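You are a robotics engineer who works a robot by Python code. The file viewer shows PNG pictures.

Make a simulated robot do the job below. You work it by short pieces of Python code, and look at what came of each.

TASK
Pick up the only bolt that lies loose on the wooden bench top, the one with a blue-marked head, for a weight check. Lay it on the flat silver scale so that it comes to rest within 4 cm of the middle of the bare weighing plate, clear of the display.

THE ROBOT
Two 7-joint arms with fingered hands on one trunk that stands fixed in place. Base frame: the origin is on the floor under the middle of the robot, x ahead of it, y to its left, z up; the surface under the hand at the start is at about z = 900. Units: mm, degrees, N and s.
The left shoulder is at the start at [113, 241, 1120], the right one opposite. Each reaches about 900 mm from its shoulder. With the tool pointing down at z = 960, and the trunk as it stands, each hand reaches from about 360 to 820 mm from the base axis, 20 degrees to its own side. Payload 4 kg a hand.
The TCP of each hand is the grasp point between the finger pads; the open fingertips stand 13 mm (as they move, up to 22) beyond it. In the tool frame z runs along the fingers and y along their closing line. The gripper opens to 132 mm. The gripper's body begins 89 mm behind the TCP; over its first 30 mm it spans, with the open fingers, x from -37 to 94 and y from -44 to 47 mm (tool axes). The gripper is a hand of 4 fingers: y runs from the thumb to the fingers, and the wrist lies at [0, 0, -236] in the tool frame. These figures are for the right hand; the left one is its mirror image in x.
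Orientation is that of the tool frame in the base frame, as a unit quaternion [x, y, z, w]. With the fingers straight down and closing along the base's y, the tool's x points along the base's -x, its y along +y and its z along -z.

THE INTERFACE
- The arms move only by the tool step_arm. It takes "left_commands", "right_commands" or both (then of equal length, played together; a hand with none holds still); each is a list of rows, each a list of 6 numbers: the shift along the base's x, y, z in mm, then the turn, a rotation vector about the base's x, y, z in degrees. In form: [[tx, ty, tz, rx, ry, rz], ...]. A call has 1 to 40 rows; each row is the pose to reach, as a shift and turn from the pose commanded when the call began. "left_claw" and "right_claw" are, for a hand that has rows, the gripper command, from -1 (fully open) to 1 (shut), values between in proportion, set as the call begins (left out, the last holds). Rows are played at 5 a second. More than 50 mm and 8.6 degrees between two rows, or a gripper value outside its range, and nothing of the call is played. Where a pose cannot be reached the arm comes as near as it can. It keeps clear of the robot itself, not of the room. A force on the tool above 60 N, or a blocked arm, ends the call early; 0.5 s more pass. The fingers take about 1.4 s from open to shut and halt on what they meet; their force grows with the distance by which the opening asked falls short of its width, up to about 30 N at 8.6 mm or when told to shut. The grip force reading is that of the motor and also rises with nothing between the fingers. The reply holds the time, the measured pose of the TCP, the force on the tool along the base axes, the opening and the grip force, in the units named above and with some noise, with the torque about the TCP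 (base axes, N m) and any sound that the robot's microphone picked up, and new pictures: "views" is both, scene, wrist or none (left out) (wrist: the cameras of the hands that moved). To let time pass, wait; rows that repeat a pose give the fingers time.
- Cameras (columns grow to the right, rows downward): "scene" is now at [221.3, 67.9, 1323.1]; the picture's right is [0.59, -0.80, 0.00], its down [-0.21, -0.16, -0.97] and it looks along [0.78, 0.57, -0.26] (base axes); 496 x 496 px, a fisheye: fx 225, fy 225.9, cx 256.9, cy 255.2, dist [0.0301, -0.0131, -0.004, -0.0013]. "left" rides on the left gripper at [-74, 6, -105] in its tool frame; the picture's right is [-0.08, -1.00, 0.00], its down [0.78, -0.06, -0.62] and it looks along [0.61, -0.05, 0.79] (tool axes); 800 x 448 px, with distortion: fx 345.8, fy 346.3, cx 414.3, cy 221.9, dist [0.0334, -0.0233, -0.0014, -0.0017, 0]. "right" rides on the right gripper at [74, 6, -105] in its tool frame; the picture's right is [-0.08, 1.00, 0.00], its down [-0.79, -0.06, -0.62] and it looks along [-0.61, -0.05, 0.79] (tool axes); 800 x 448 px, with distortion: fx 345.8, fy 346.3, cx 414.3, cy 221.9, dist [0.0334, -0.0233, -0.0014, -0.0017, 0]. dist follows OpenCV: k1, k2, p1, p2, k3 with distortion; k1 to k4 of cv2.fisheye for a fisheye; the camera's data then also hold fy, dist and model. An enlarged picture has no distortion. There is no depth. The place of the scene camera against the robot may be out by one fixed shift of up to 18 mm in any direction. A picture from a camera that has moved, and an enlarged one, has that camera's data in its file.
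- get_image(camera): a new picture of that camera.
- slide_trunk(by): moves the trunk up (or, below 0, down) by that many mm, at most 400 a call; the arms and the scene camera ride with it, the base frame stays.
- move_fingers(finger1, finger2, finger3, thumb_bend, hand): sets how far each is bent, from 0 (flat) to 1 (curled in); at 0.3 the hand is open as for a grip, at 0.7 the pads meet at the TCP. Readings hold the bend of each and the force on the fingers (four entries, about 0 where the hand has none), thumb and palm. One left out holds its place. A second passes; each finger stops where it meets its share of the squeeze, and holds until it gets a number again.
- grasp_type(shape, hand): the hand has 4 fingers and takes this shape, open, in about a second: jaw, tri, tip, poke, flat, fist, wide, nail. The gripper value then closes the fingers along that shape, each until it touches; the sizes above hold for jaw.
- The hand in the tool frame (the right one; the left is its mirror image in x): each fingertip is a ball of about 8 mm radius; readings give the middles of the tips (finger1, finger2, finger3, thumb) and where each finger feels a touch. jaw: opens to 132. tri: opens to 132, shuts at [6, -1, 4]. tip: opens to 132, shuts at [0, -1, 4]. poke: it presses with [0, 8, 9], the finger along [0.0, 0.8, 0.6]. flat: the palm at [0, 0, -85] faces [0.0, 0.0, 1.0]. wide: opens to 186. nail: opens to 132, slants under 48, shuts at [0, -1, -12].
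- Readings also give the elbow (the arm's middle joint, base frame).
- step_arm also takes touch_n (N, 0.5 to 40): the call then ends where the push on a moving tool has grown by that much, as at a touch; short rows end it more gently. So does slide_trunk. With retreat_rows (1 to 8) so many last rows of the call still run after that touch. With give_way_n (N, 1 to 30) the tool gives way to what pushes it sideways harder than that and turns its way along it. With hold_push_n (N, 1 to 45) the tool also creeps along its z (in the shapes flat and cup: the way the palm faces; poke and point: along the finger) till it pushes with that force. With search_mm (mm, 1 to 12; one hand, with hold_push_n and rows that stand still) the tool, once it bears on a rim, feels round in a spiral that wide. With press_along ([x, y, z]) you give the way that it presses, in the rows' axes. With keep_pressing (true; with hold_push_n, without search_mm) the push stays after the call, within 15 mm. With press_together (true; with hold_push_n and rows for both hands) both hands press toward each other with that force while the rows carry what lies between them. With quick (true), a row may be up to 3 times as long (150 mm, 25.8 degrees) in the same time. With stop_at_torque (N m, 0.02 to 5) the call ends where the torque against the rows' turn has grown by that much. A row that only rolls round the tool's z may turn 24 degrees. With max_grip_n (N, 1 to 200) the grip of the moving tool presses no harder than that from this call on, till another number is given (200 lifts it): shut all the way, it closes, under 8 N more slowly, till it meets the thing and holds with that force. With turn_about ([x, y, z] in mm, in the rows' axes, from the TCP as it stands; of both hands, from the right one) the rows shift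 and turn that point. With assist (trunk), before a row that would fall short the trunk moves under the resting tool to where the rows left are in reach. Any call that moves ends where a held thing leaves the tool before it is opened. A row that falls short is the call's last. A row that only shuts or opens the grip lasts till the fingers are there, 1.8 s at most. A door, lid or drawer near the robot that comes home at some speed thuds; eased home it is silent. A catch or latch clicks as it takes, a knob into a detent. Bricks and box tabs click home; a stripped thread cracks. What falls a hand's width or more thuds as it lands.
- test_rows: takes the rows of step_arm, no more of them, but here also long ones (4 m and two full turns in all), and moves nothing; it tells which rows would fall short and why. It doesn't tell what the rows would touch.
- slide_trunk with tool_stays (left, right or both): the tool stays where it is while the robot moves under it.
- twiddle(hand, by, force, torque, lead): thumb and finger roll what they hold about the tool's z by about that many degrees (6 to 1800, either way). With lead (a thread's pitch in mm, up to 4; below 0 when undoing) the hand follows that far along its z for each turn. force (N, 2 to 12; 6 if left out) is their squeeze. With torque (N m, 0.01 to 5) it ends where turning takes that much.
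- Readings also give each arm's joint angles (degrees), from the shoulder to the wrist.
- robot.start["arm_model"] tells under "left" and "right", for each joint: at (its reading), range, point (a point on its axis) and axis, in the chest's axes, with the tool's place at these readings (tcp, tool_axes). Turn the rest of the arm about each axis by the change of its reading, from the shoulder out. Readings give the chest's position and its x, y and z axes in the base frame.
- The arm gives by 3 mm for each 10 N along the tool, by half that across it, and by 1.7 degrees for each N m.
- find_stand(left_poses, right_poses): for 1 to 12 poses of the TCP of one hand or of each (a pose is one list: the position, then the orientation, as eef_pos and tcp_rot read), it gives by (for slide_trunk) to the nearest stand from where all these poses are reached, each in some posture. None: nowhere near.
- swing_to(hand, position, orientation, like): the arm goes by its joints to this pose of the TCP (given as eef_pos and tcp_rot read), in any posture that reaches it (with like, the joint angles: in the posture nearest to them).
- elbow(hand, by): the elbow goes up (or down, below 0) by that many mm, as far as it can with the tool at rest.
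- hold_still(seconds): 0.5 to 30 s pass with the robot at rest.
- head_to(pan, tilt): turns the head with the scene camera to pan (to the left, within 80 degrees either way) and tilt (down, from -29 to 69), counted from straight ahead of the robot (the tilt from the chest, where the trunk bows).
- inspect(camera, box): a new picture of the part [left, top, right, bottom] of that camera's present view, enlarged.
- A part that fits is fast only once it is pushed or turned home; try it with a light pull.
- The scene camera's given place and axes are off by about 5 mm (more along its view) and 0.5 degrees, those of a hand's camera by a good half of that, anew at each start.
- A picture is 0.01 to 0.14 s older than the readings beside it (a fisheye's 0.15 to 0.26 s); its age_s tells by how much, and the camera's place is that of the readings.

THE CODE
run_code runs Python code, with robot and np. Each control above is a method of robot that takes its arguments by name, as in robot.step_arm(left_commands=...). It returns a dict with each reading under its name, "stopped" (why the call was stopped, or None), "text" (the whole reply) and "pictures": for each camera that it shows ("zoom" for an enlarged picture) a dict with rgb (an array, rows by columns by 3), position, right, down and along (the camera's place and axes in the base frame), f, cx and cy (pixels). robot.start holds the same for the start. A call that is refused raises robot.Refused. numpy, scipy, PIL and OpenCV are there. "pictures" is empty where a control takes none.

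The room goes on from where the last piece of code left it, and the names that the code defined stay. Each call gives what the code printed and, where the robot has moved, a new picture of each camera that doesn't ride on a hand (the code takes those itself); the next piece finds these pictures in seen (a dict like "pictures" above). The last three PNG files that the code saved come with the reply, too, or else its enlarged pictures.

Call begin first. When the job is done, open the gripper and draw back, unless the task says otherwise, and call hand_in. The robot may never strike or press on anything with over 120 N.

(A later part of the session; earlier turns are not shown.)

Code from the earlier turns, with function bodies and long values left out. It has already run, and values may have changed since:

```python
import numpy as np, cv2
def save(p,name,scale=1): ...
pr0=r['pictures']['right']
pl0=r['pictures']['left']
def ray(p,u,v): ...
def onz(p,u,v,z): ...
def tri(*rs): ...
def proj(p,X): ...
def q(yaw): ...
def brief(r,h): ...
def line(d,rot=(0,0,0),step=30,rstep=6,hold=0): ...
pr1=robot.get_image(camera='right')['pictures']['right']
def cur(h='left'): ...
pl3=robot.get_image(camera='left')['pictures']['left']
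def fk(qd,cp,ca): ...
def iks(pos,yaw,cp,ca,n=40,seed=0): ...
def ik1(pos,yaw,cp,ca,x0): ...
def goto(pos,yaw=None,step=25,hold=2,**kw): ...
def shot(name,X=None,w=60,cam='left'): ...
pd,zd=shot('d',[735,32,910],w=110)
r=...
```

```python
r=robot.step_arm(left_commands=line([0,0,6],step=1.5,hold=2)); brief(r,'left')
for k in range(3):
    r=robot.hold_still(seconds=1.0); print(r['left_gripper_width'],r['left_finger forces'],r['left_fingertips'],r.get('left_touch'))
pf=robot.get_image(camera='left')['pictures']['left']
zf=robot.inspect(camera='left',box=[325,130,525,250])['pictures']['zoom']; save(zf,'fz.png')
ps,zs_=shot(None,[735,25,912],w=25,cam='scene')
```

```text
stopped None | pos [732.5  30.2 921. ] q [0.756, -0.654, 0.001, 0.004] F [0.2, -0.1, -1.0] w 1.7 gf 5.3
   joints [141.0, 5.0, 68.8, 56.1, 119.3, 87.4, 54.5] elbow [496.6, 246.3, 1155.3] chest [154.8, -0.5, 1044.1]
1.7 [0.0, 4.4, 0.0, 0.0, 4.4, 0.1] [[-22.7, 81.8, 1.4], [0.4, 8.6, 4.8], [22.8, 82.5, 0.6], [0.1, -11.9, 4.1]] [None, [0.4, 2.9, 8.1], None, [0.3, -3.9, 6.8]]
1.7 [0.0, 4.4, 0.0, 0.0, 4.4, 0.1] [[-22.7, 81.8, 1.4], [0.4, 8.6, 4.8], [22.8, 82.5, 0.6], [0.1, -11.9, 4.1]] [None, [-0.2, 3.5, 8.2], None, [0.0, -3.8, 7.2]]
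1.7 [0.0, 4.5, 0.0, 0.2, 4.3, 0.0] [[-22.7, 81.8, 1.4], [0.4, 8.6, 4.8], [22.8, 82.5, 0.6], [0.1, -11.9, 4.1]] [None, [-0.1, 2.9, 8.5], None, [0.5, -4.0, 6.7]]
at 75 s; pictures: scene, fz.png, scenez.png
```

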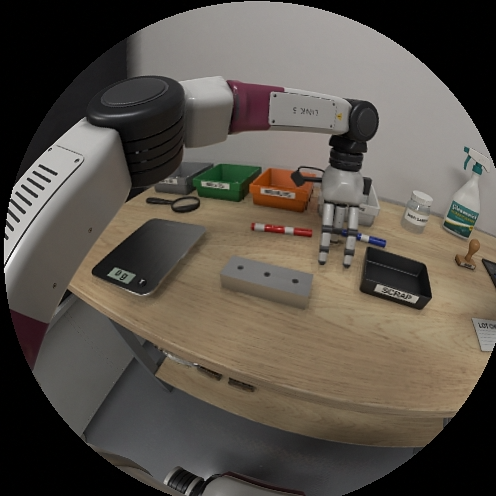

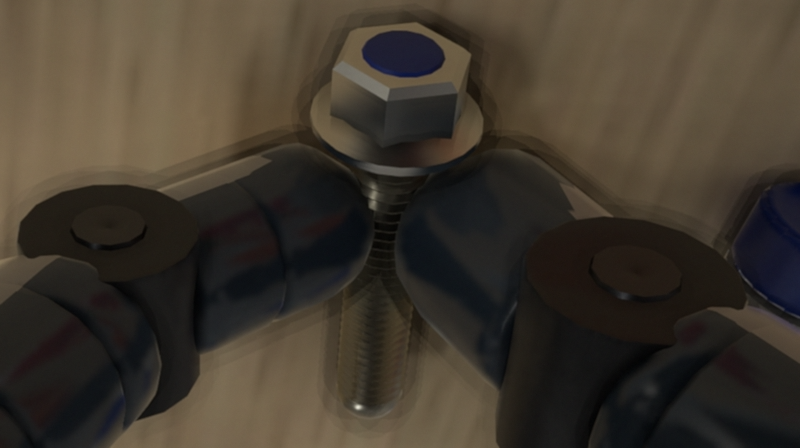

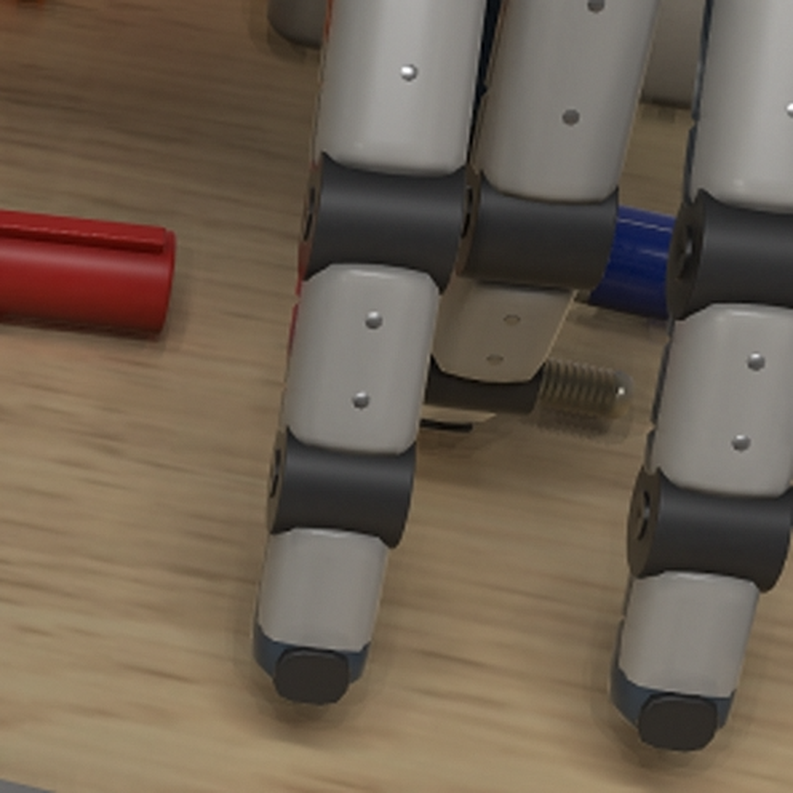

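```python
r=robot.hold_still(seconds=8); print(r['left_gripper_width'],r['left_finger forces'],r['left_fingertips'],r.get('left_touch'))
zf2=robot.inspect(camera='left',box=[325,130,525,250])['pictures']['zoom']; save(zf2,'fz2.png')
def track(a,b,box):
    x0,y0,x1,y1=box
    A=cv2.cvtColor(a['rgb'],cv2.COLOR_RGB2GRAY);B=cv2.cvtColor(b['rgb'],cv2.COLOR_RGB2GRAY)
    m=cv2.matchTemplate(B,A[y0:y1,x0:x1],cv2.TM_CCOEFF_NORMED); _,s,_,l=cv2.minMaxLoc(m); return l[0]-x0,l[1]-y0,round(s,2)
print('head',track(zf,zf2,(335,25,470,170)),'tip',track(zf,zf2,(338,370,408,420)),'finger',track(zf,zf2,(40,190,190,270)))
```

```text
0.8 [0.1, 0.0, 0.0, 0.1, 0.0, 0.0] [[-22.7, 81.8, 1.4], [-0.4, 4.9, 4.0], [22.8, 82.5, 0.6], [0.1, -9.5, 3.2]] None
head (11, -25, 0.84) tip (8, -28, 0.93) finger (35, 5, 0.95)
at 83 s; pictures: scene, fz2.png
```

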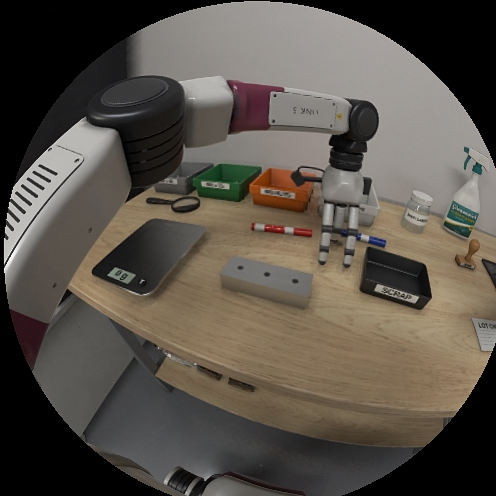

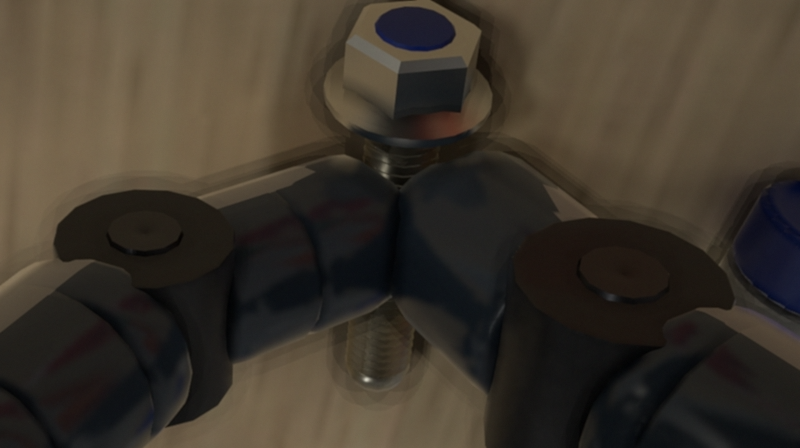

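```python
r=robot.step_arm(left_commands=[[0]*6]*6,left_claw=0.72); brief(r,'left')
r=robot.step_arm(left_commands=line([0.8,0,-9],step=1.0),touch_n=2.0); brief(r,'left'); print(r['left_finger forces'],r.get('left_touch'))
pe,ze=shot('e',[735,32,910],w=110)
```

```text
stopped None | pos [732.5  30.3 920.8] q [0.756, -0.654, 0.001, 0.004] F [-0.3, 0.3, -0.2] w 19.1 gf 0.0
   joints [141.0, 5.0, 68.8, 56.1, 119.3, 87.4, 54.5] elbow [496.6, 246.3, 1155.3] chest [154.8, -0.5, 1044.1]
stopped stopped in row 8 (left hand): the force on the tool changed by as much as was asked; the commanded pose now lies on the row's line, as far along as the tool got | pos [732.9  29.7 914.8] q [0.756, -0.654, 0.001, 0.003] F [0.0, 0.8, 1.6] w 17.6 gf 0.0
   joints [140.7, 5.1, 68.7, 56.5, 119.1, 86.9, 54.7] elbow [495.4, 242.7, 1154.6] chest [154.6, -0.5, 1044.2]
[0.1, 0.1, 0.0, 0.1, 1.4, 0.0] [None, None, None, [-4.1, -20.5, 15.8]]
at 87 s; pictures: scene, e.png, ez.png
```

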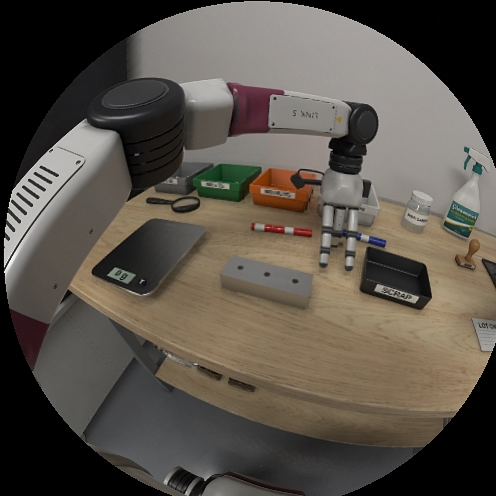

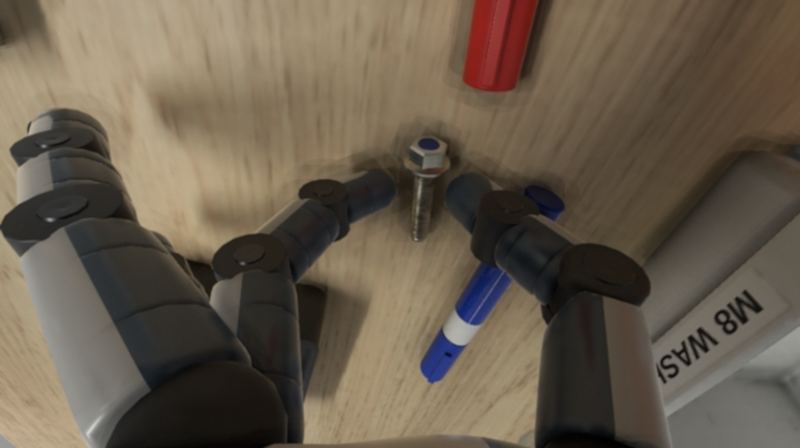

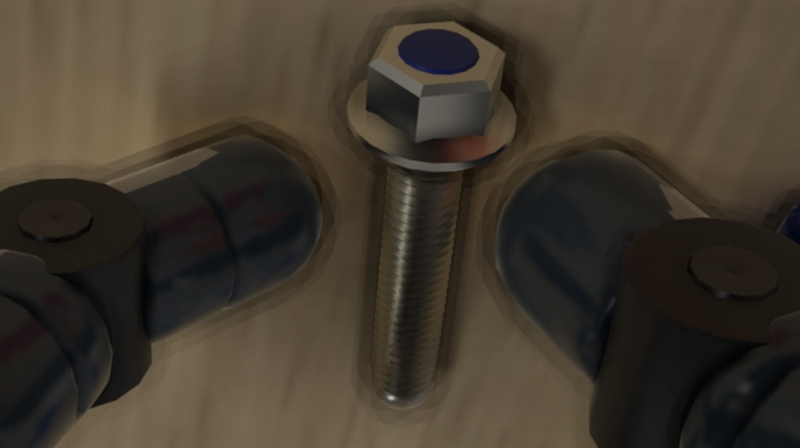

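```python
print('tray rim corner',tri(ray(pr0,400,143),ray(pr1,590,171)),tri(ray(pr0,399,227),ray(pr1,561,247)))
r=robot.step_arm(left_commands=[[0]*6]*8,left_claw=1.0,max_grip_n=4); brief(r,'left'); print(r['left_finger forces'],r['left_fingertips'],r.get('left_touch'))
rows=[[0,0,1.2,0,0,0]]+[[-17*k/6,0.5*k/6,1.5,0,0,0] for k in range(1,7)]+[[-17,0.5,0.6,0,0,0]]*2
r=robot.step_arm(left_commands=rows); brief(r,'left'); print(r['left_finger forces'],r.get('left_touch'))
r=robot.step_arm(left_commands=[[0]*6]*6,left_claw=0.72); brief(r,'left')
r=robot.step_arm(left_commands=line([0,0,40],step=6,hold=2)); brief(r,'left')
pg,zg=shot('g',[718,30,908],w=110)
```

```text
tray rim corner (array([609.4, -29.9, 932.1]), [0.7562143063698731, 0.7562143063698525]) (array([699. , -39.9, 935. ]), [1.0344671467183149, 1.03446714671827])
stopped None | pos [734.1  28.4 915.5] q [0.756, -0.654, 0.001, 0.004] F [0.3, -0.1, 0.7] w 2.4 gf 4.1
   joints [140.6, 4.9, 68.7, 56.2, 119.1, 87.0, 54.6] elbow [494.9, 242.5, 1149.4] chest [154.7, -0.5, 1044.1]
[0.1, 3.9, 0.0, 0.1, 4.3, 0.0] [[-23.2, 86.7, -1.0], [-0.3, 8.6, 5.4], [22.7, 87.0, -1.0], [-0.2, -10.3, 3.9]] [None, [0.2, 3.5, 6.8], None, [-1.3, -6.0, 9.1]]
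stopped None | pos [717.1  29.7 916.3] q [0.757, -0.654, 0.001, 0.003] F [0.6, 0.4, 4.5] w 1.8 gf 3.8
   joints [142.1, 7.5, 68.8, 62.9, 119.2, 85.5, 58.2] elbow [491.7, 256.9, 1160.3] chest [154.9, 0.7, 1044.1]
[0.0, 4.0, 0.1, 0.0, 5.1, 0.0] [None, [-0.4, 3.3, 8.0], None, [0.9, -3.9, 7.6]]
stopped None | pos [717.   29.8 916.4] q [0.756, -0.654, 0.001, 0.004] F [-0.5, -0.3, 0.5] w 18.6 gf 0.2
   joints [142.2, 7.5, 68.8, 63.0, 119.2, 85.6, 58.2] elbow [491.7, 256.9, 1160.3] chest [155.2, 0.6, 1044.0]
stopped None | pos [716.5  31.1 954.3] q [0.756, -0.654, 0.001, 0.004] F [-1.0, 0.4, -0.3] w 18.6 gf 0.1
   joints [144.7, 6.5, 70.2, 59.4, 120.7, 89.8, 56.5] elbow [488.6, 250.8, 1175.3] chest [155.2, 0.6, 1044.0]
at 96 s; pictures: scene, g.png, gz.png
```

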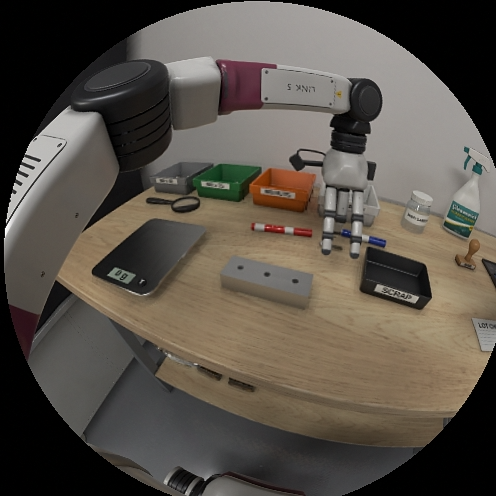

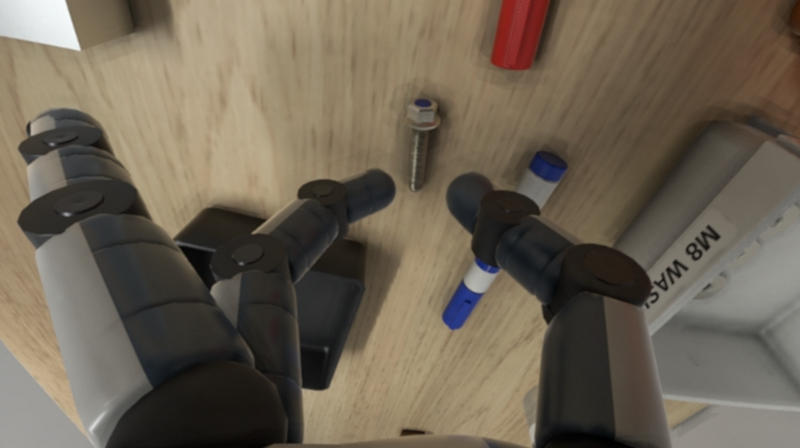

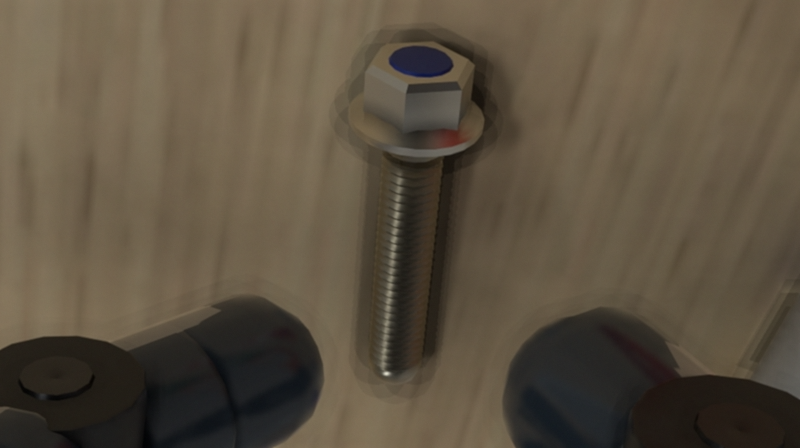

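```python
print('mark',onz(zg,421,61,909),'flange',onz(zg,348,117,908.5),onz(zg,484,118,908.5),'shank',onz(zg,412,175,907.3),onz(zg,397,350,904))
r=robot.step_arm(left_commands=line([0,0,12],step=6))
r=robot.grasp_type(shape='nail',hand='left')
r=robot.step_arm(left_commands=[[0]*6]*8,left_claw=0.72,max_grip_n=200)
print(r['left_gripper_width'],r['left_fingertips'],r['left_bend'])
for c in [0.82,0.88,0.93]:
    r=robot.step_arm(left_commands=[[0]*6]*6,left_claw=c,max_grip_n=5)
    print(c,r['left_gripper_width'],r['left_fingertips'],r['left_bend'],r['left_grip_force'])
r=robot.step_arm(left_commands=[[0]*6]*8,left_claw=1,max_grip_n=5)
print(1,r['left_gripper_width'],r['left_fingertips'],r['left_bend'],r['left_grip_force'])
r=robot.step_arm(left_commands=[[0]*6]*6,left_claw=0.7)
print(r['left_gripper_width'],r['left_fingertips'],r['left_bend'])
ph,zh=shot('h',[718,30,925],w=130)
```

```text
mark [715.2  51.9 909. ] flange [708.   42.9 908.5] [724.5  46.5 908.5] shank [717.7  36.7 907.3] [722.1   8.5 904. ]
18.5 [[-23.7, 101.5, -11.2], [-0.6, 16.9, -10.9], [23.3, 101.3, -10.1], [-0.1, -18.3, -13.3]] [0.02, 0.7, 0.02, 0.54]
0.82 11.1 [[-23.2, 102.9, -11.7], [0.5, 14.3, -10.4], [22.9, 96.2, -6.7], [0.0, -16.2, -11.7]] [0.01, 0.72, 0.07, 0.56] 0.0
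0.88 8.3 [[-23.7, 100.9, -11.4], [-0.5, 12.0, -11.1], [23.1, 101.9, -12.7], [-0.2, -12.6, -13.6]] [0.02, 0.73, 0.02, 0.89] 0.0
0.93 5.3 [[-23.1, 102.3, -12.3], [0.0, 11.0, -11.8], [23.1, 100.1, -10.1], [-0.6, -11.6, -11.6]] [0.02, 0.74, 0.02, 0.88] 0.0
1 0.2 [[-23.0, 82.9, 0.8], [0.0, 6.0, -10.8], [23.1, 89.9, -2.0], [0.0, -7.5, -13.5]] [0.21, 0.75, 0.14, 0.88] 4.5
19.5 [[-23.0, 102.2, -12.7], [-0.2, 17.0, -10.3], [22.8, 100.3, -10.3], [-0.3, -19.8, -11.9]] [0.02, 0.69, 0.03, 0.53]
at 111 s; pictures: scene, h.png, hz.png
```

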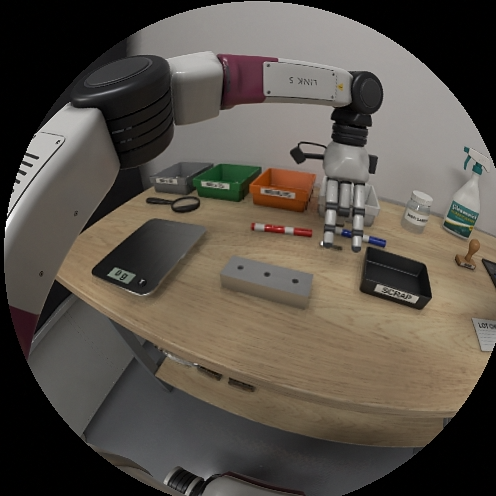

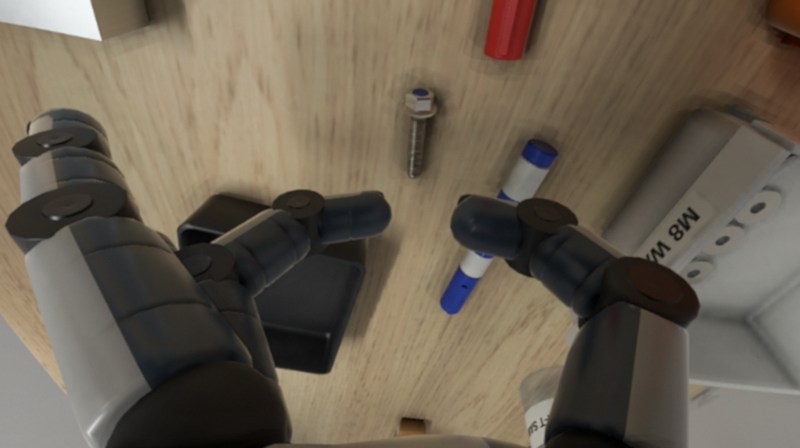

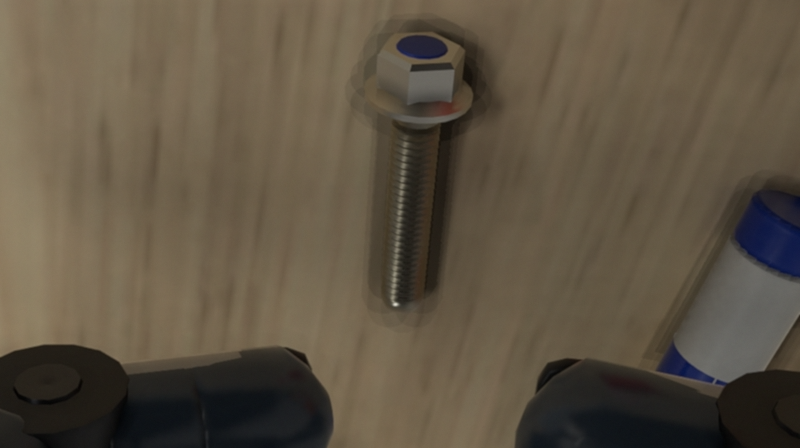

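```python
r=goto([716.3,31.5,930],98.5,step=7)
r=goto([716.3,31.5,911],98.5,step=4,touch_n=3)
print(r['left_finger forces'],r['left_fingertips'],r.get('left_touch'))
pi_,zi=shot('i',[718,30,912],w=130)
ps,zs_=shot(None,[660,20,915],w=50,cam='scene')
```

```text
stopped None | pos [716.   32.4 929. ] q [0.759, -0.651, 0.001, -0.002] F [-0.2, 0.0, -0.6] w 19.5 gf 0.0
   joints [143.2, 7.1, 69.1, 62.2, 119.3, 87.0, 58.5] elbow [489.2, 254.1, 1168.1] chest [155.1, 0.6, 1044.1]
stopped None | pos [715.5  31.1 911. ] q [0.755, -0.655, 0.0, -0.002] F [1.0, 0.0, 1.2] w 19.5 gf 0.1
   joints [142.0, 7.5, 68.5, 63.8, 118.5, 85.1, 58.8] elbow [493.6, 257.2, 1160.8] chest [155.2, 0.6, 1044.0]
[0.0, 0.1, 0.0, 0.1, 0.0, 0.1] [[-23.0, 102.2, -12.7], [-0.2, 17.0, -10.3], [22.8, 100.3, -10.3], [-0.3, -19.8, -11.9]] None
at 116 s; pictures: scene, i.png, iz.png, scenez.png
```

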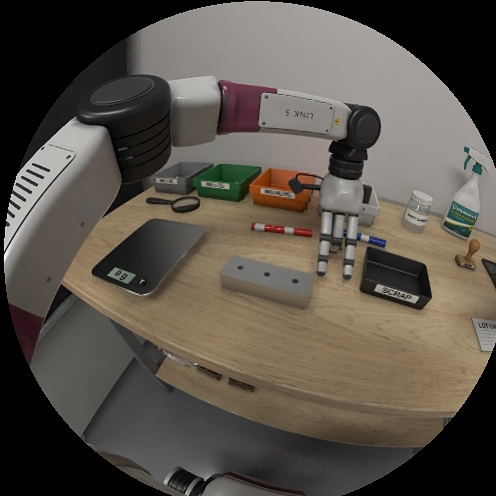

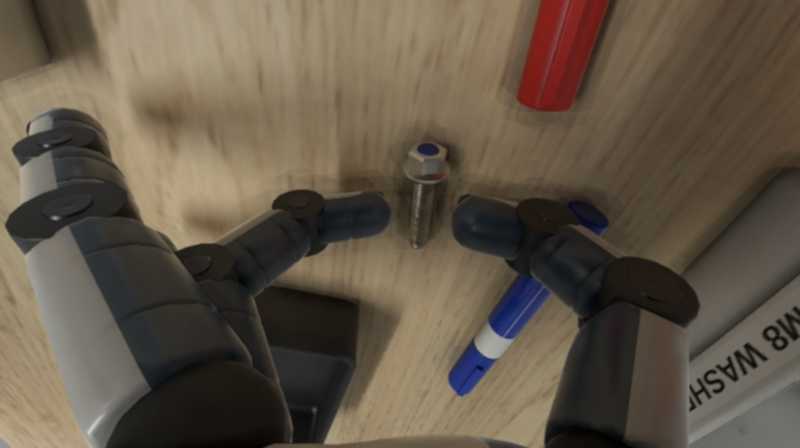

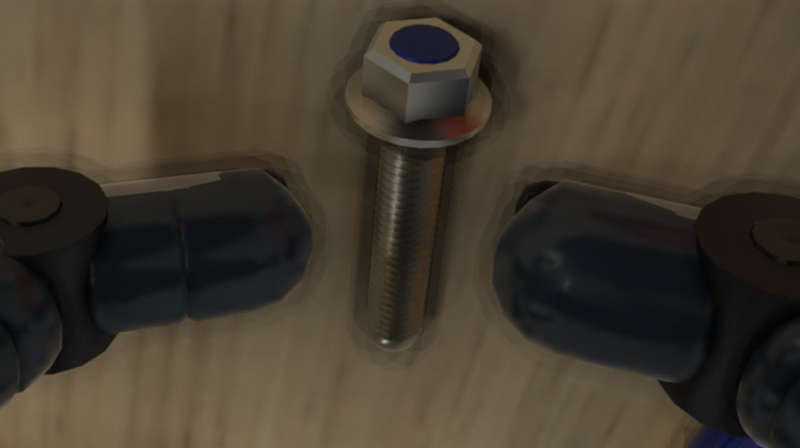

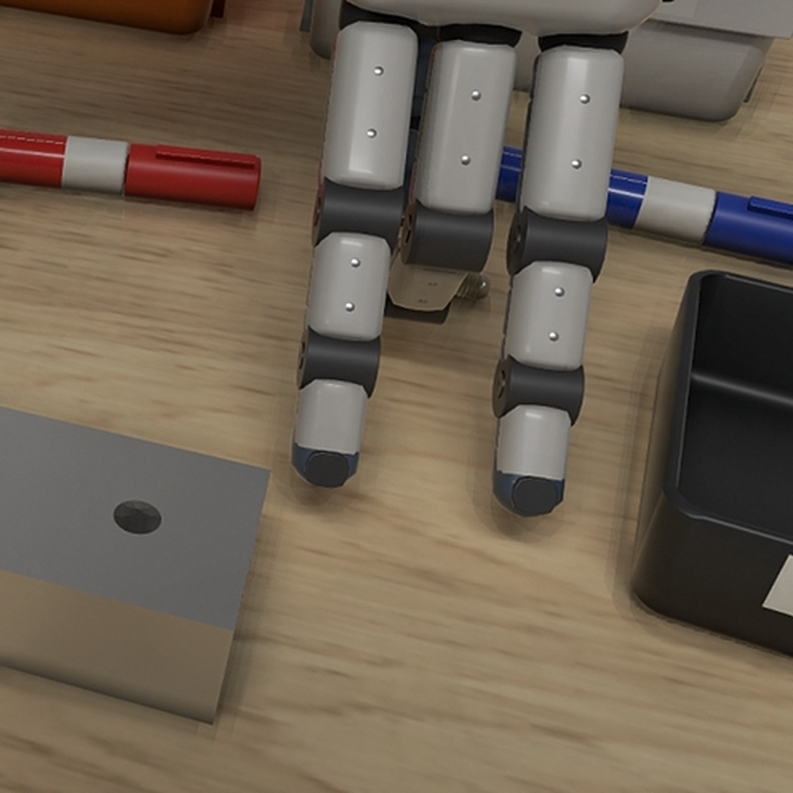

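```python
print('mid seen',onz(zi,403,257,922.1),'shank',onz(zi,411,170,907.3),'flange',onz(zi,345,96,908.5),onz(zi,492,103,908.5))
r=robot.step_arm(left_commands=line([0.3,0,-16],step=1.2),touch_n=2.5); brief(r,'left'); print(r['left_finger forces'],r['left_fingertips'],r.get('left_touch'))
pj,zj=shot('j',[718,30,910],w=130)
```

```text
mid seen [717.6  32.8 922.1] shank [718.3  35.  907.3] flange [708.4  43.9 908.5] [725.1  46.7 908.5]
stopped stopped in row 14 (left hand): the force on the tool changed by as much as was asked; the commanded pose now lies on the row's line, as far along as the tool got | pos [716.1  29.8 896.6] q [0.755, -0.655, -0.001, -0.001] F [0.1, 0.1, 0.9] w 19.9 gf 0.1
   joints [140.9, 7.6, 68.1, 64.3, 117.9, 83.9, 59.1] elbow [495.8, 262.6, 1155.5] chest [155.2, 0.6, 1044.0]
[0.0, 0.4, 0.4, 0.1, 0.1, 0.0] [[-23.0, 102.2, -12.7], [0.5, 18.0, -10.7], [23.0, 100.3, -9.9], [-0.3, -19.8, -11.9]] [None, [-0.1, 18.4, -3.3], [23.7, 100.5, -3.0], None]
at 119 s; pictures: scene, j.png, jz.png
```

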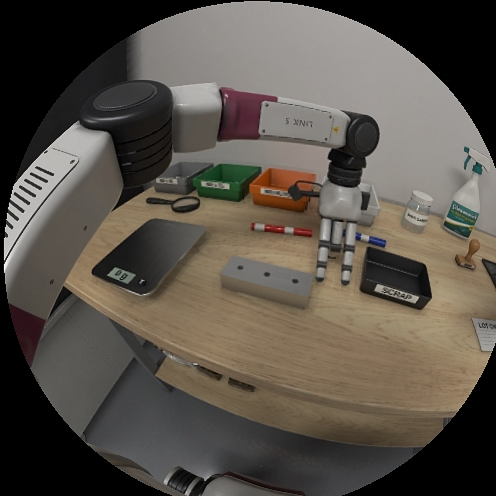

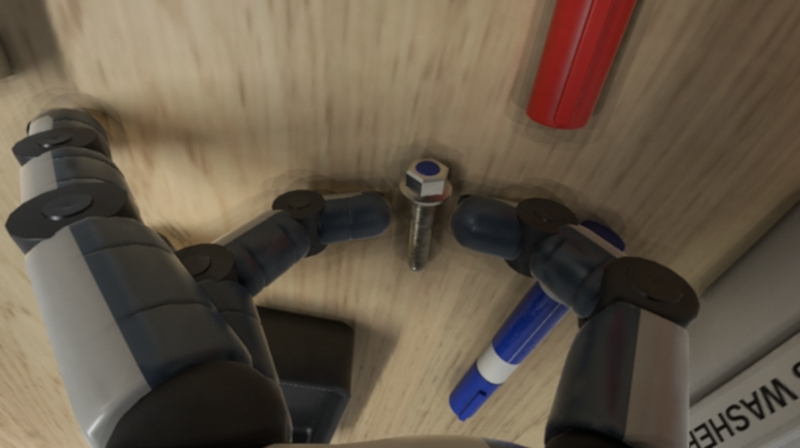

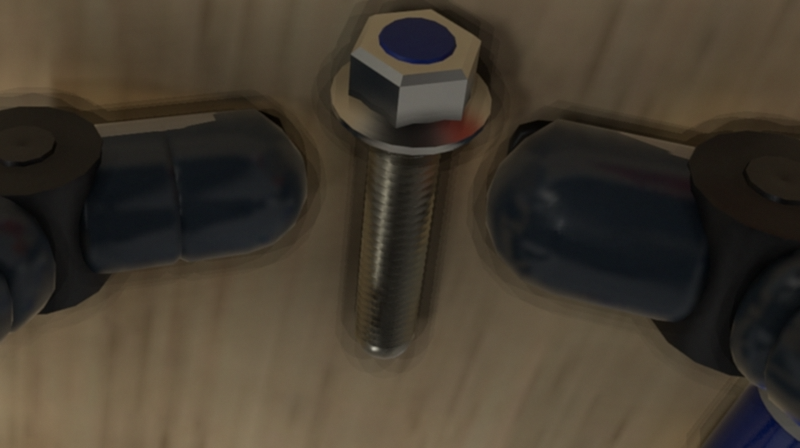

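```python
print('mid seen',onz(zj,397,198,908),'shank',onz(zj,400,190,907.3),'flange',onz(zj,330,96,908.5),onz(zj,492,103,908.5))
r=robot.step_arm(left_commands=[[0,0,1,0,0,0],[-0.2,1.5,1,0,0,0],[-0.2,1.5,0.3,0,0,0]]); brief(r,'left')
r=robot.step_arm(left_commands=[[0]*6]*8,hold_push_n=3); brief(r,'left'); print(r['left_finger forces'],r['left_fingertips'],r.get('left_touch'))
r=robot.step_arm(left_commands=[[0]*6]*9,left_claw=1.0,max_grip_n=5,hold_push_n=3); brief(r,'left'); print(r['left_finger forces'],r['left_fingertips'],r.get('left_touch'))
pk,zk=shot('k',[718,30,910],w=110)
```

```text
mid seen [717.2  32.1 908. ] shank [717.4  32.8 907.3] flange [707.1  44.1 908.5] [723.9  47.  908.5]
stopped None | pos [716.2  32.4 897.7] q [0.755, -0.655, 0.0, -0.002] F [-0.1, -0.2, -0.1] w 19.9 gf 0.0
   joints [140.9, 7.7, 68.0, 64.4, 117.8, 83.9, 59.0] elbow [494.3, 261.4, 1155.7] chest [155.2, 0.6, 1044.0]
stopped None | pos [716.   31.4 896.2] q [0.755, -0.655, 0.0, -0.001] F [0.0, -0.4, 1.7] w 20.1 gf 0.0
   joints [140.9, 7.8, 68.1, 64.4, 117.9, 83.9, 59.0] elbow [495.6, 261.6, 1152.5] chest [154.9, 0.6, 1044.1]
[0.0, 0.4, 1.5, 0.1, 0.6, 0.1] [[-23.0, 102.2, -12.7], [0.5, 18.0, -10.7], [22.4, 100.4, -10.8], [-0.3, -19.8, -11.9]] [None, [0.5, 18.6, -3.4], [22.9, 100.9, -2.4], [-0.1, -20.4, -2.5]]
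stopped None | pos [714.4  32.6 898.4] q [0.755, -0.655, -0.005, 0.004] F [-1.8, -0.4, 4.9] w 3.6 gf 5.1
   joints [140.8, 7.6, 68.3, 63.7, 118.4, 84.6, 58.6] elbow [497.4, 259.1, 1155.0] chest [154.7, 0.6, 1044.1]
[2.5, 3.7, 2.4, 0.0, 3.7, 0.0] [[-22.6, 96.0, -5.9], [0.1, 8.2, -11.1], [23.5, 95.7, -6.2], [-0.2, -13.3, -13.4]] [[-23.2, 95.6, -0.1], [0.5, 2.0, -9.8], [22.8, 96.3, 0.4], [0.2, -5.4, -10.9]]
at 124 s; pictures: scene, k.png, kz.png
```

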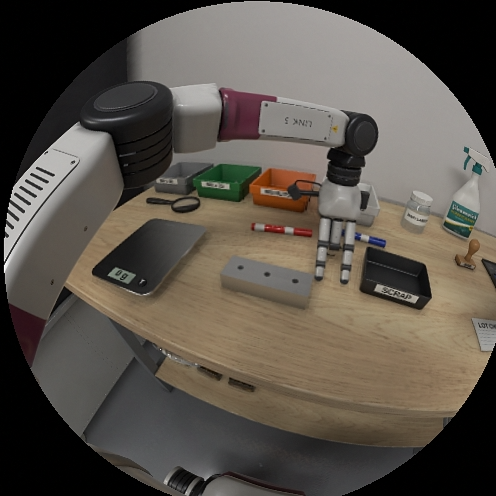

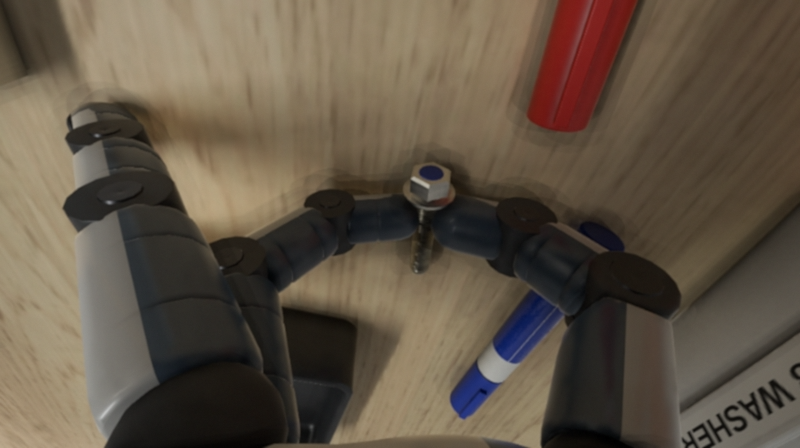

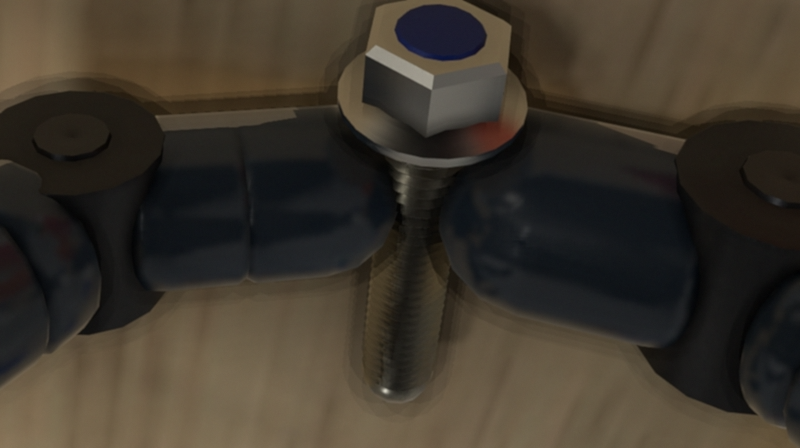

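```python
def fing(r): print('  w',r['left_gripper_width'],'ff',r['left_finger forces'],'tips',r['left_fingertips'],'touch',r.get('left_touch'),'bend',r['left_bend'])
r=robot.move_fingers(finger1=0.0,finger3=0.0,hand='left'); brief(r,'left'); fing(r)
r=robot.hold_still(seconds=1); brief(r,'left'); fing(r)
pk,zk=shot('k',[718,30,912],w=110)
```

```text
stopped None | pos [716.9  32.3 896.4] q [0.756, -0.654, -0.001, -0.001] F [-0.5, -1.1, 0.1] w 101.5 gf 3.9
   joints [140.9, 7.8, 68.0, 64.4, 117.8, 83.9, 59.0] elbow [494.5, 257.0, 1151.9] chest [155.2, 0.6, 1044.0]
  w 101.5 ff [0.1, 3.9, 0.1, 0.1, 3.7, 0.0] tips [[-22.7, 101.7, -11.2], [0.1, 8.2, -11.1], [23.9, 100.7, -10.8], [-0.2, -13.3, -13.4]] touch [None, [0.0, 2.4, -9.6], None, [0.4, -6.5, -11.0]] bend [0.02, 0.74, 0.02, 0.9]
stopped None | pos [716.9  32.3 896.7] q [0.756, -0.654, -0.001, -0.001] F [-0.7, 0.4, 1.2] w 100.6 gf 4.7
   joints [140.9, 7.7, 68.0, 64.3, 117.9, 84.0, 58.9] elbow [494.5, 257.0, 1151.9] chest [155.1, 0.6, 1044.0]
  w 100.6 ff [0.6, 3.7, 0.5, 0.1, 3.7, 0.0] tips [[-23.5, 99.9, -10.0], [0.1, 8.2, -11.1], [23.1, 100.5, -9.9], [-0.2, -13.3, -13.4]] touch [[-22.9, 100.4, -2.3], [-0.4, 1.8, -10.3], [23.2, 100.3, -3.1], [-0.1, -5.7, -11.7]] bend [0.03, 0.74, 0.03, 0.9]
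at 126 s; pictures: scene, k.png, kz.png
```

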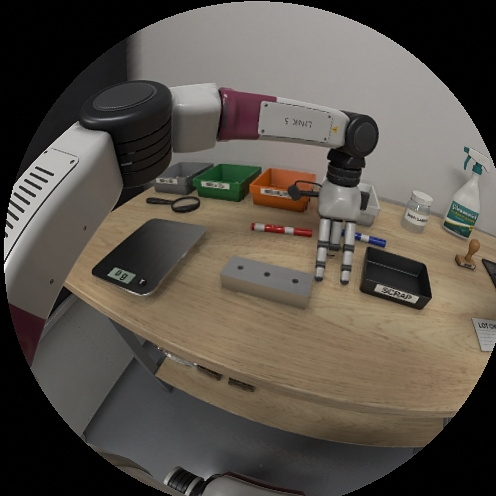

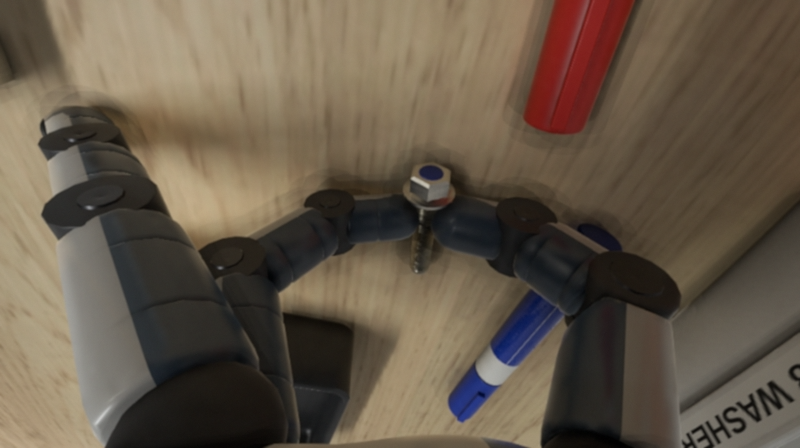

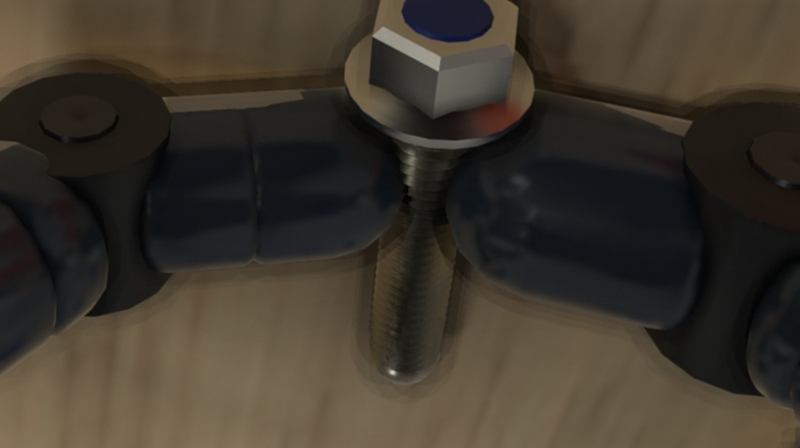

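```python
r=robot.step_arm(left_commands=line([0,0,4],step=1.5,hold=2)); brief(r,'left'); fing(r)
BOX=[345,150,515,280]
def zoomhand(): return robot.inspect(camera='left',box=BOX)['pictures']['zoom']
z_0=zoomhand(); save(z_0,'t0.png')
for k in range(4):
    r=robot.hold_still(seconds=3); fing(r)
    z_1=zoomhand()
    print('head',track(z_0,z_1,(330,50,480,200)),'tip',track(z_0,z_1,(325,360,405,425)),'finger',track(z_0,z_1,(20,130,160,230)))
save(z_1,'t1.png')
```

```text
stopped None | pos [717.7  31.2 901.4] q [0.756, -0.654, -0.001, -0.002] F [-0.2, 0.5, -0.2] w 99.8 gf 3.8
   joints [141.2, 7.6, 68.2, 64.1, 118.0, 84.2, 59.0] elbow [496.7, 258.5, 1155.5] chest [155.2, 0.6, 1044.0]
  w 99.8 ff [0.0, 3.7, 0.0, 0.0, 3.7, 0.0] tips [[-22.9, 98.7, -8.7], [0.1, 8.2, -11.1], [23.1, 99.9, -8.9], [-0.2, -13.3, -13.4]] touch [None, [0.0, 2.1, -9.9], None, [0.3, -5.7, -10.5]] bend [0.04, 0.74, 0.04, 0.9]
  w 99.8 ff [0.1, 3.6, 0.1, 0.1, 3.6, 0.0] tips [[-22.9, 98.7, -8.7], [0.1, 8.2, -11.1], [23.1, 99.9, -8.9], [-0.2, -13.3, -13.4]] touch [None, [-0.3, 2.5, -9.9], None, [0.5, -6.0, -9.9]] bend [0.04, 0.74, 0.04, 0.9]
head (0, 0, 1.0) tip (0, 0, 1.0) finger (0, 0, 1.0)
  w 99.8 ff [0.0, 3.8, 0.0, 0.0, 3.8, 0.1] tips [[-22.9, 98.7, -8.7], [0.1, 8.2, -11.1], [23.1, 99.9, -8.9], [-0.2, -13.3, -13.4]] touch [None, [-0.1, 2.3, -9.1], None, [-0.7, -5.9, -11.0]] bend [0.04, 0.74, 0.04, 0.9]
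head (0, 0, 1.0) tip (0, 0, 1.0) finger (0, 0, 1.0)
  w 99.8 ff [0.0, 3.6, 0.1, 0.0, 3.7, 0.0] tips [[-22.9, 98.7, -8.7], [0.1, 8.2, -11.1], [23.1, 99.9, -8.9], [-0.2, -13.3, -13.4]] touch [None, [0.0, 2.1, -9.8], None, [0.1, -5.2, -10.9]] bend [0.04, 0.74, 0.04, 0.9]
head (0, 0, 1.0) tip (0, 0, 1.0) finger (0, 0, 1.0)
  w 99.8 ff [0.0, 3.8, 0.0, 0.0, 3.7, 0.0] tips [[-22.9, 98.7, -8.7], [0.1, 8.2, -11.1], [23.1, 99.9, -8.9], [-0.2, -13.3, -13.4]] touch [None, [0.1, 1.5, -10.1], None, [-0.3, -6.4, -10.4]] bend [0.04, 0.74, 0.04, 0.9]
head (0, 0, 1.0) tip (0, 0, 1.0) finger (0, 0, 1.0)
at 139 s; pictures: scene, t0.png, t1.png
```

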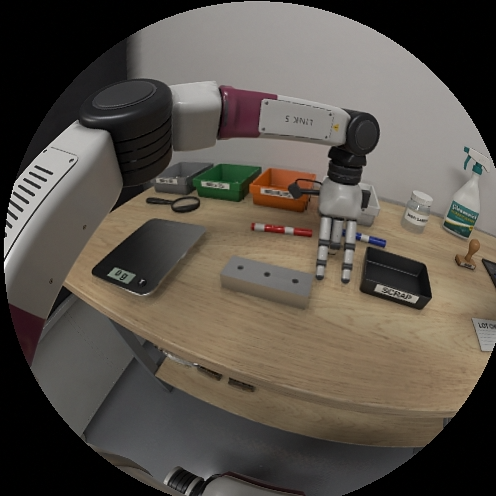

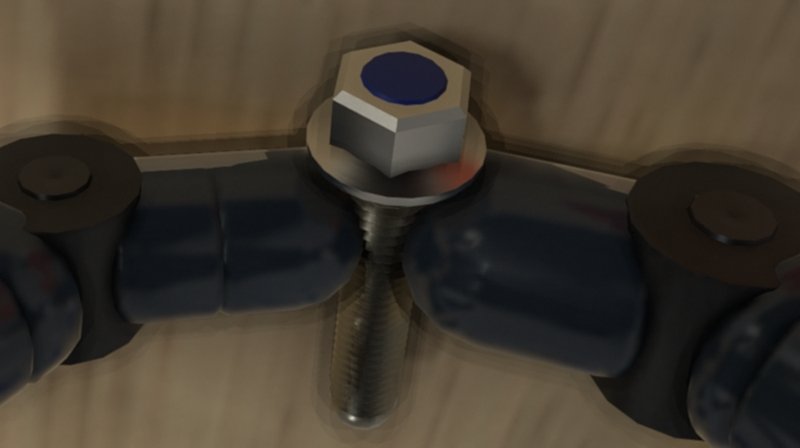

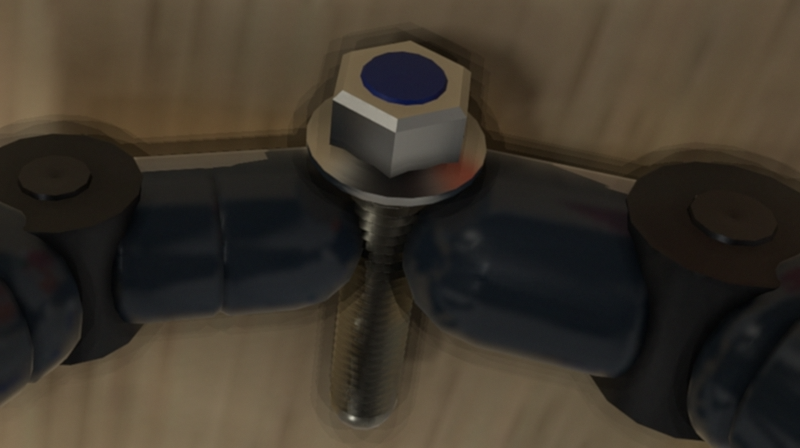

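```python
r=robot.step_arm(left_commands=line([0,0,52],step=7,hold=1)); brief(r,'left'); fing(r)
z_1=zoomhand(); save(z_1,'t1.png')
print('head',track(z_0,z_1,(340,50,470,170)),'finger',track(z_0,z_1,(20,150,120,210)))
P=np.array(r['left_eef_pos'])
d=np.array([590,369,953])-P
rowsC=line(d,(0,0,-95),step=14,rstep=4,hold=2); print(len(rowsC))
print(robot.test_rows(left_commands=rowsC)['text'])
print(robot.test_rows(left_commands=[rowsC[-1],(np.array(rowsC[-1])+[0,0,-50,0,0,0]).tolist()])['text'])
```

```text
stopped None | pos [717.3  33.4 951.3] q [0.756, -0.655, 0.001, -0.003] F [0.0, 0.6, 0.5] w 99.8 gf 3.7
   joints [144.7, 6.7, 70.1, 59.9, 120.1, 89.7, 56.7] elbow [487.4, 254.8, 1176.6] chest [155.1, 0.6, 1044.1]
  w 99.8 ff [0.0, 3.7, 0.0, 0.1, 3.6, 0.1] tips [[-22.9, 98.7, -8.7], [0.1, 8.2, -11.1], [23.1, 99.9, -8.9], [-0.2, -13.3, -13.4]] touch [None, [0.0, 1.9, -10.7], None, [0.3, -6.0, -11.2]] bend [0.04, 0.74, 0.04, 0.9]
head (0, 0, 0.9) finger (0, 0, 0.96)
28
every row is in reach
left fingertips at the last pose, as now bent (base frame): [[607.0, 468.0, 963.0], [589.0, 376.0, 965.0], [561.0, 466.0, 963.0], [590.0, 355.0, 968.0]]
every row is in reach
left fingertips at the last pose, as now bent (base frame): [[607.0, 468.0, 913.0], [589.0, 376.0, 915.0], [561.0, 466.0, 913.0], [590.0, 355.0, 918.0]]
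at 141 s; pictures: scene, t1.png
```

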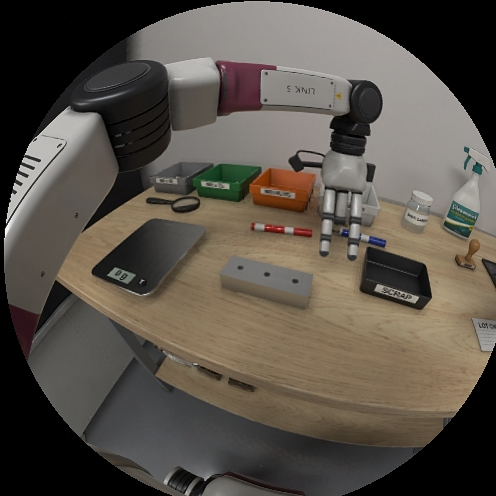

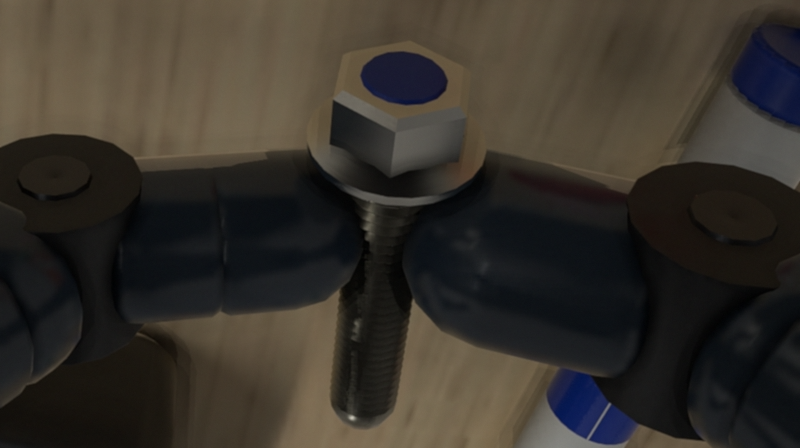

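```python
r=robot.step_arm(left_commands=rowsC); brief(r,'left'); fing(r)
z_1=zoomhand(); save(z_1,'t1.png')
print('head',track(z_0,z_1,(340,50,470,170)),'finger',track(z_0,z_1,(20,150,120,210)))
pm,_=shot('m')
ps,zs_=shot(None,[585,370,925],w=70,cam='scene')
```

```text
stopped None | pos [589.3 368.  955.1] q [-0.027, 1.0, 0.0, -0.001] F [-0.6, -0.6, -0.4] w 99.8 gf 3.4
   joints [151.9, 63.6, 73.8, 102.1, 107.1, 100.4, -48.9] elbow [325.6, 536.9, 1123.4] chest [155.2, 0.6, 1044.0]
  w 99.8 ff [0.1, 3.6, 0.0, 0.0, 3.5, 0.0] tips [[-22.9, 98.7, -8.7], [0.1, 8.2, -11.1], [23.1, 99.9, -8.9], [-0.2, -13.3, -13.4]] touch [None, [-1.1, 2.3, -9.9], None, [1.0, -6.2, -9.7]] bend [0.04, 0.74, 0.04, 0.9]
head (74, 244, 0.42) finger (0, 0, 0.78)
at 147 s; pictures: scene, t1.png, m.png, scenez.png
```

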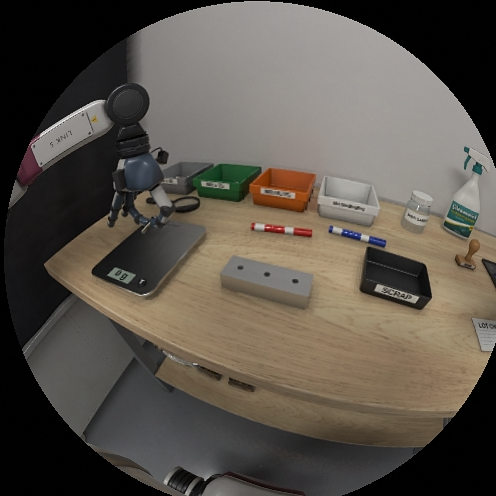

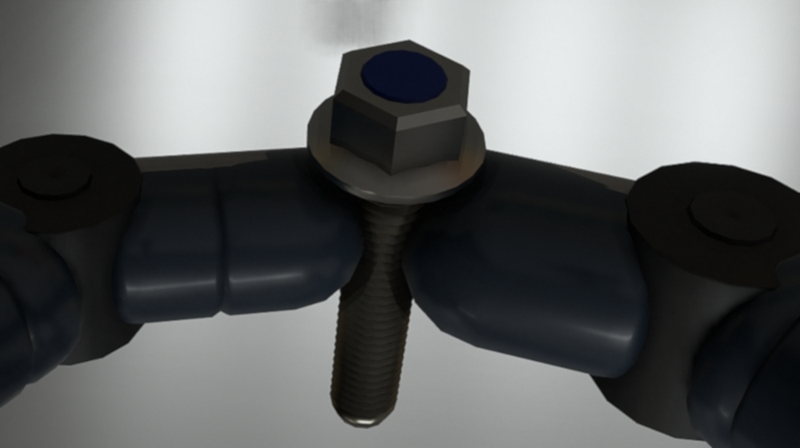

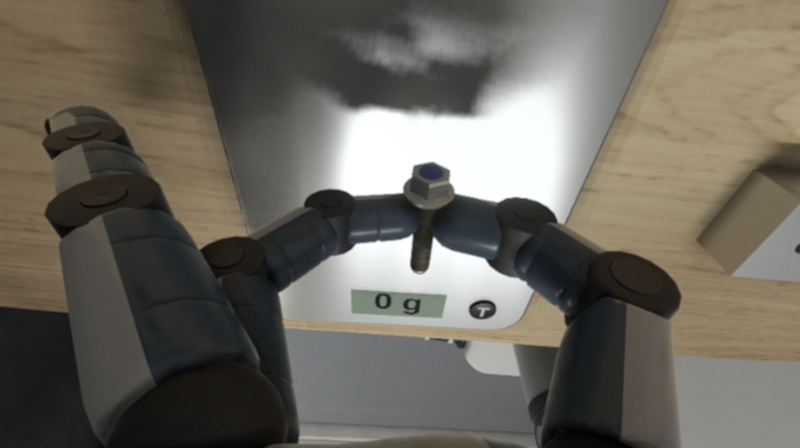

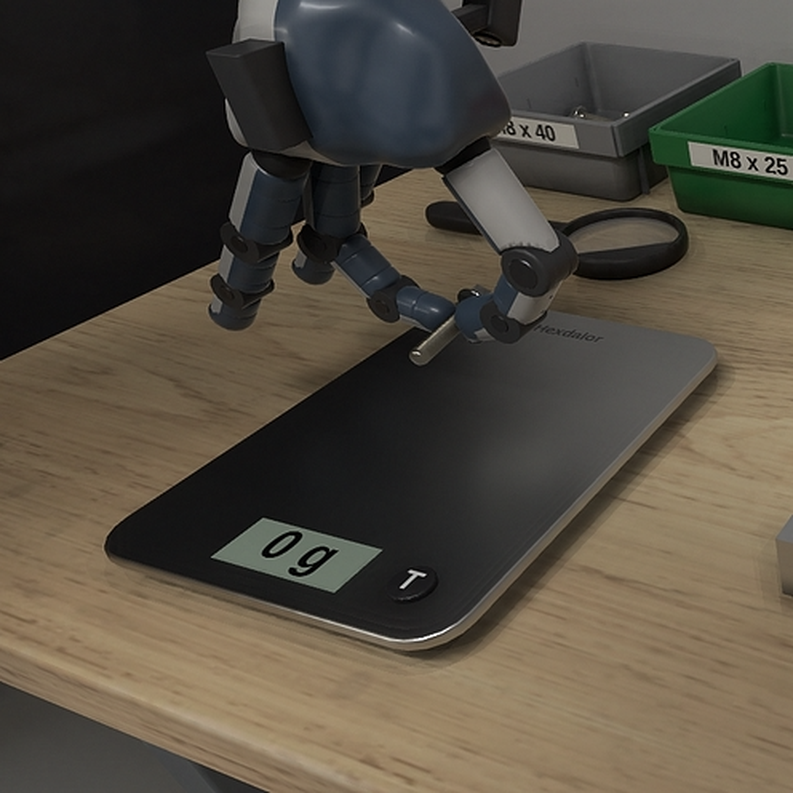

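```python
print('T',tri(ray(pm,483,310),ray(pl3,316,166),ray(pl0,531,41)))
print('d far-left',tri(ray(pm,351,290),ray(pl3,325,82),ray(pl0,441,22)))
print('d far-right',tri(ray(pm,446,295),ray(pl3,326,144),ray(pl0,506,25)))
for z in (908,912):
    print(z,'left edge',onz(pm,186,10,z),onz(pm,240,200,z),'right edge',onz(pm,664,10,z),onz(pm,575,200,z),'near',onz(pm,400,325,z))
    print('  far',onz(pl3,522,125,z),onz(pl3,539,65,z))
```

```text
T (array([485.7, 310. , 917.3]), [1.5183458532759007, 1.9097825129641057, 0.4271158205625145])
d far-left (array([494.1, 395.4, 916.8]), [1.316460451478761, 2.766436922484361, 1.952067011367574])
d far-right (array([495.9, 336.1, 916.2]), [1.2388300588075385, 1.9809167184358314, 1.0638513177811082])
908 left edge [632.8 459.7 908. ] [546.6 455.2 908. ] right edge [656.6 281.6 908. ] [569.9 278.9 908. ] near [448.  359.6 908. ]
  far [684.5 387.  908. ] [679.5 441.8 908. ]
912 left edge [633.6 457.6 912. ] [549.6 453.2 912. ] right edge [656.8 284.1 912. ] [572.3 281.5 912. ] near [453.6 360.1 912. ]
  far [682.9 388.4 912. ] [678.  442.5 912. ]
at 147 s; pictures: none, as the robot has not moved
```

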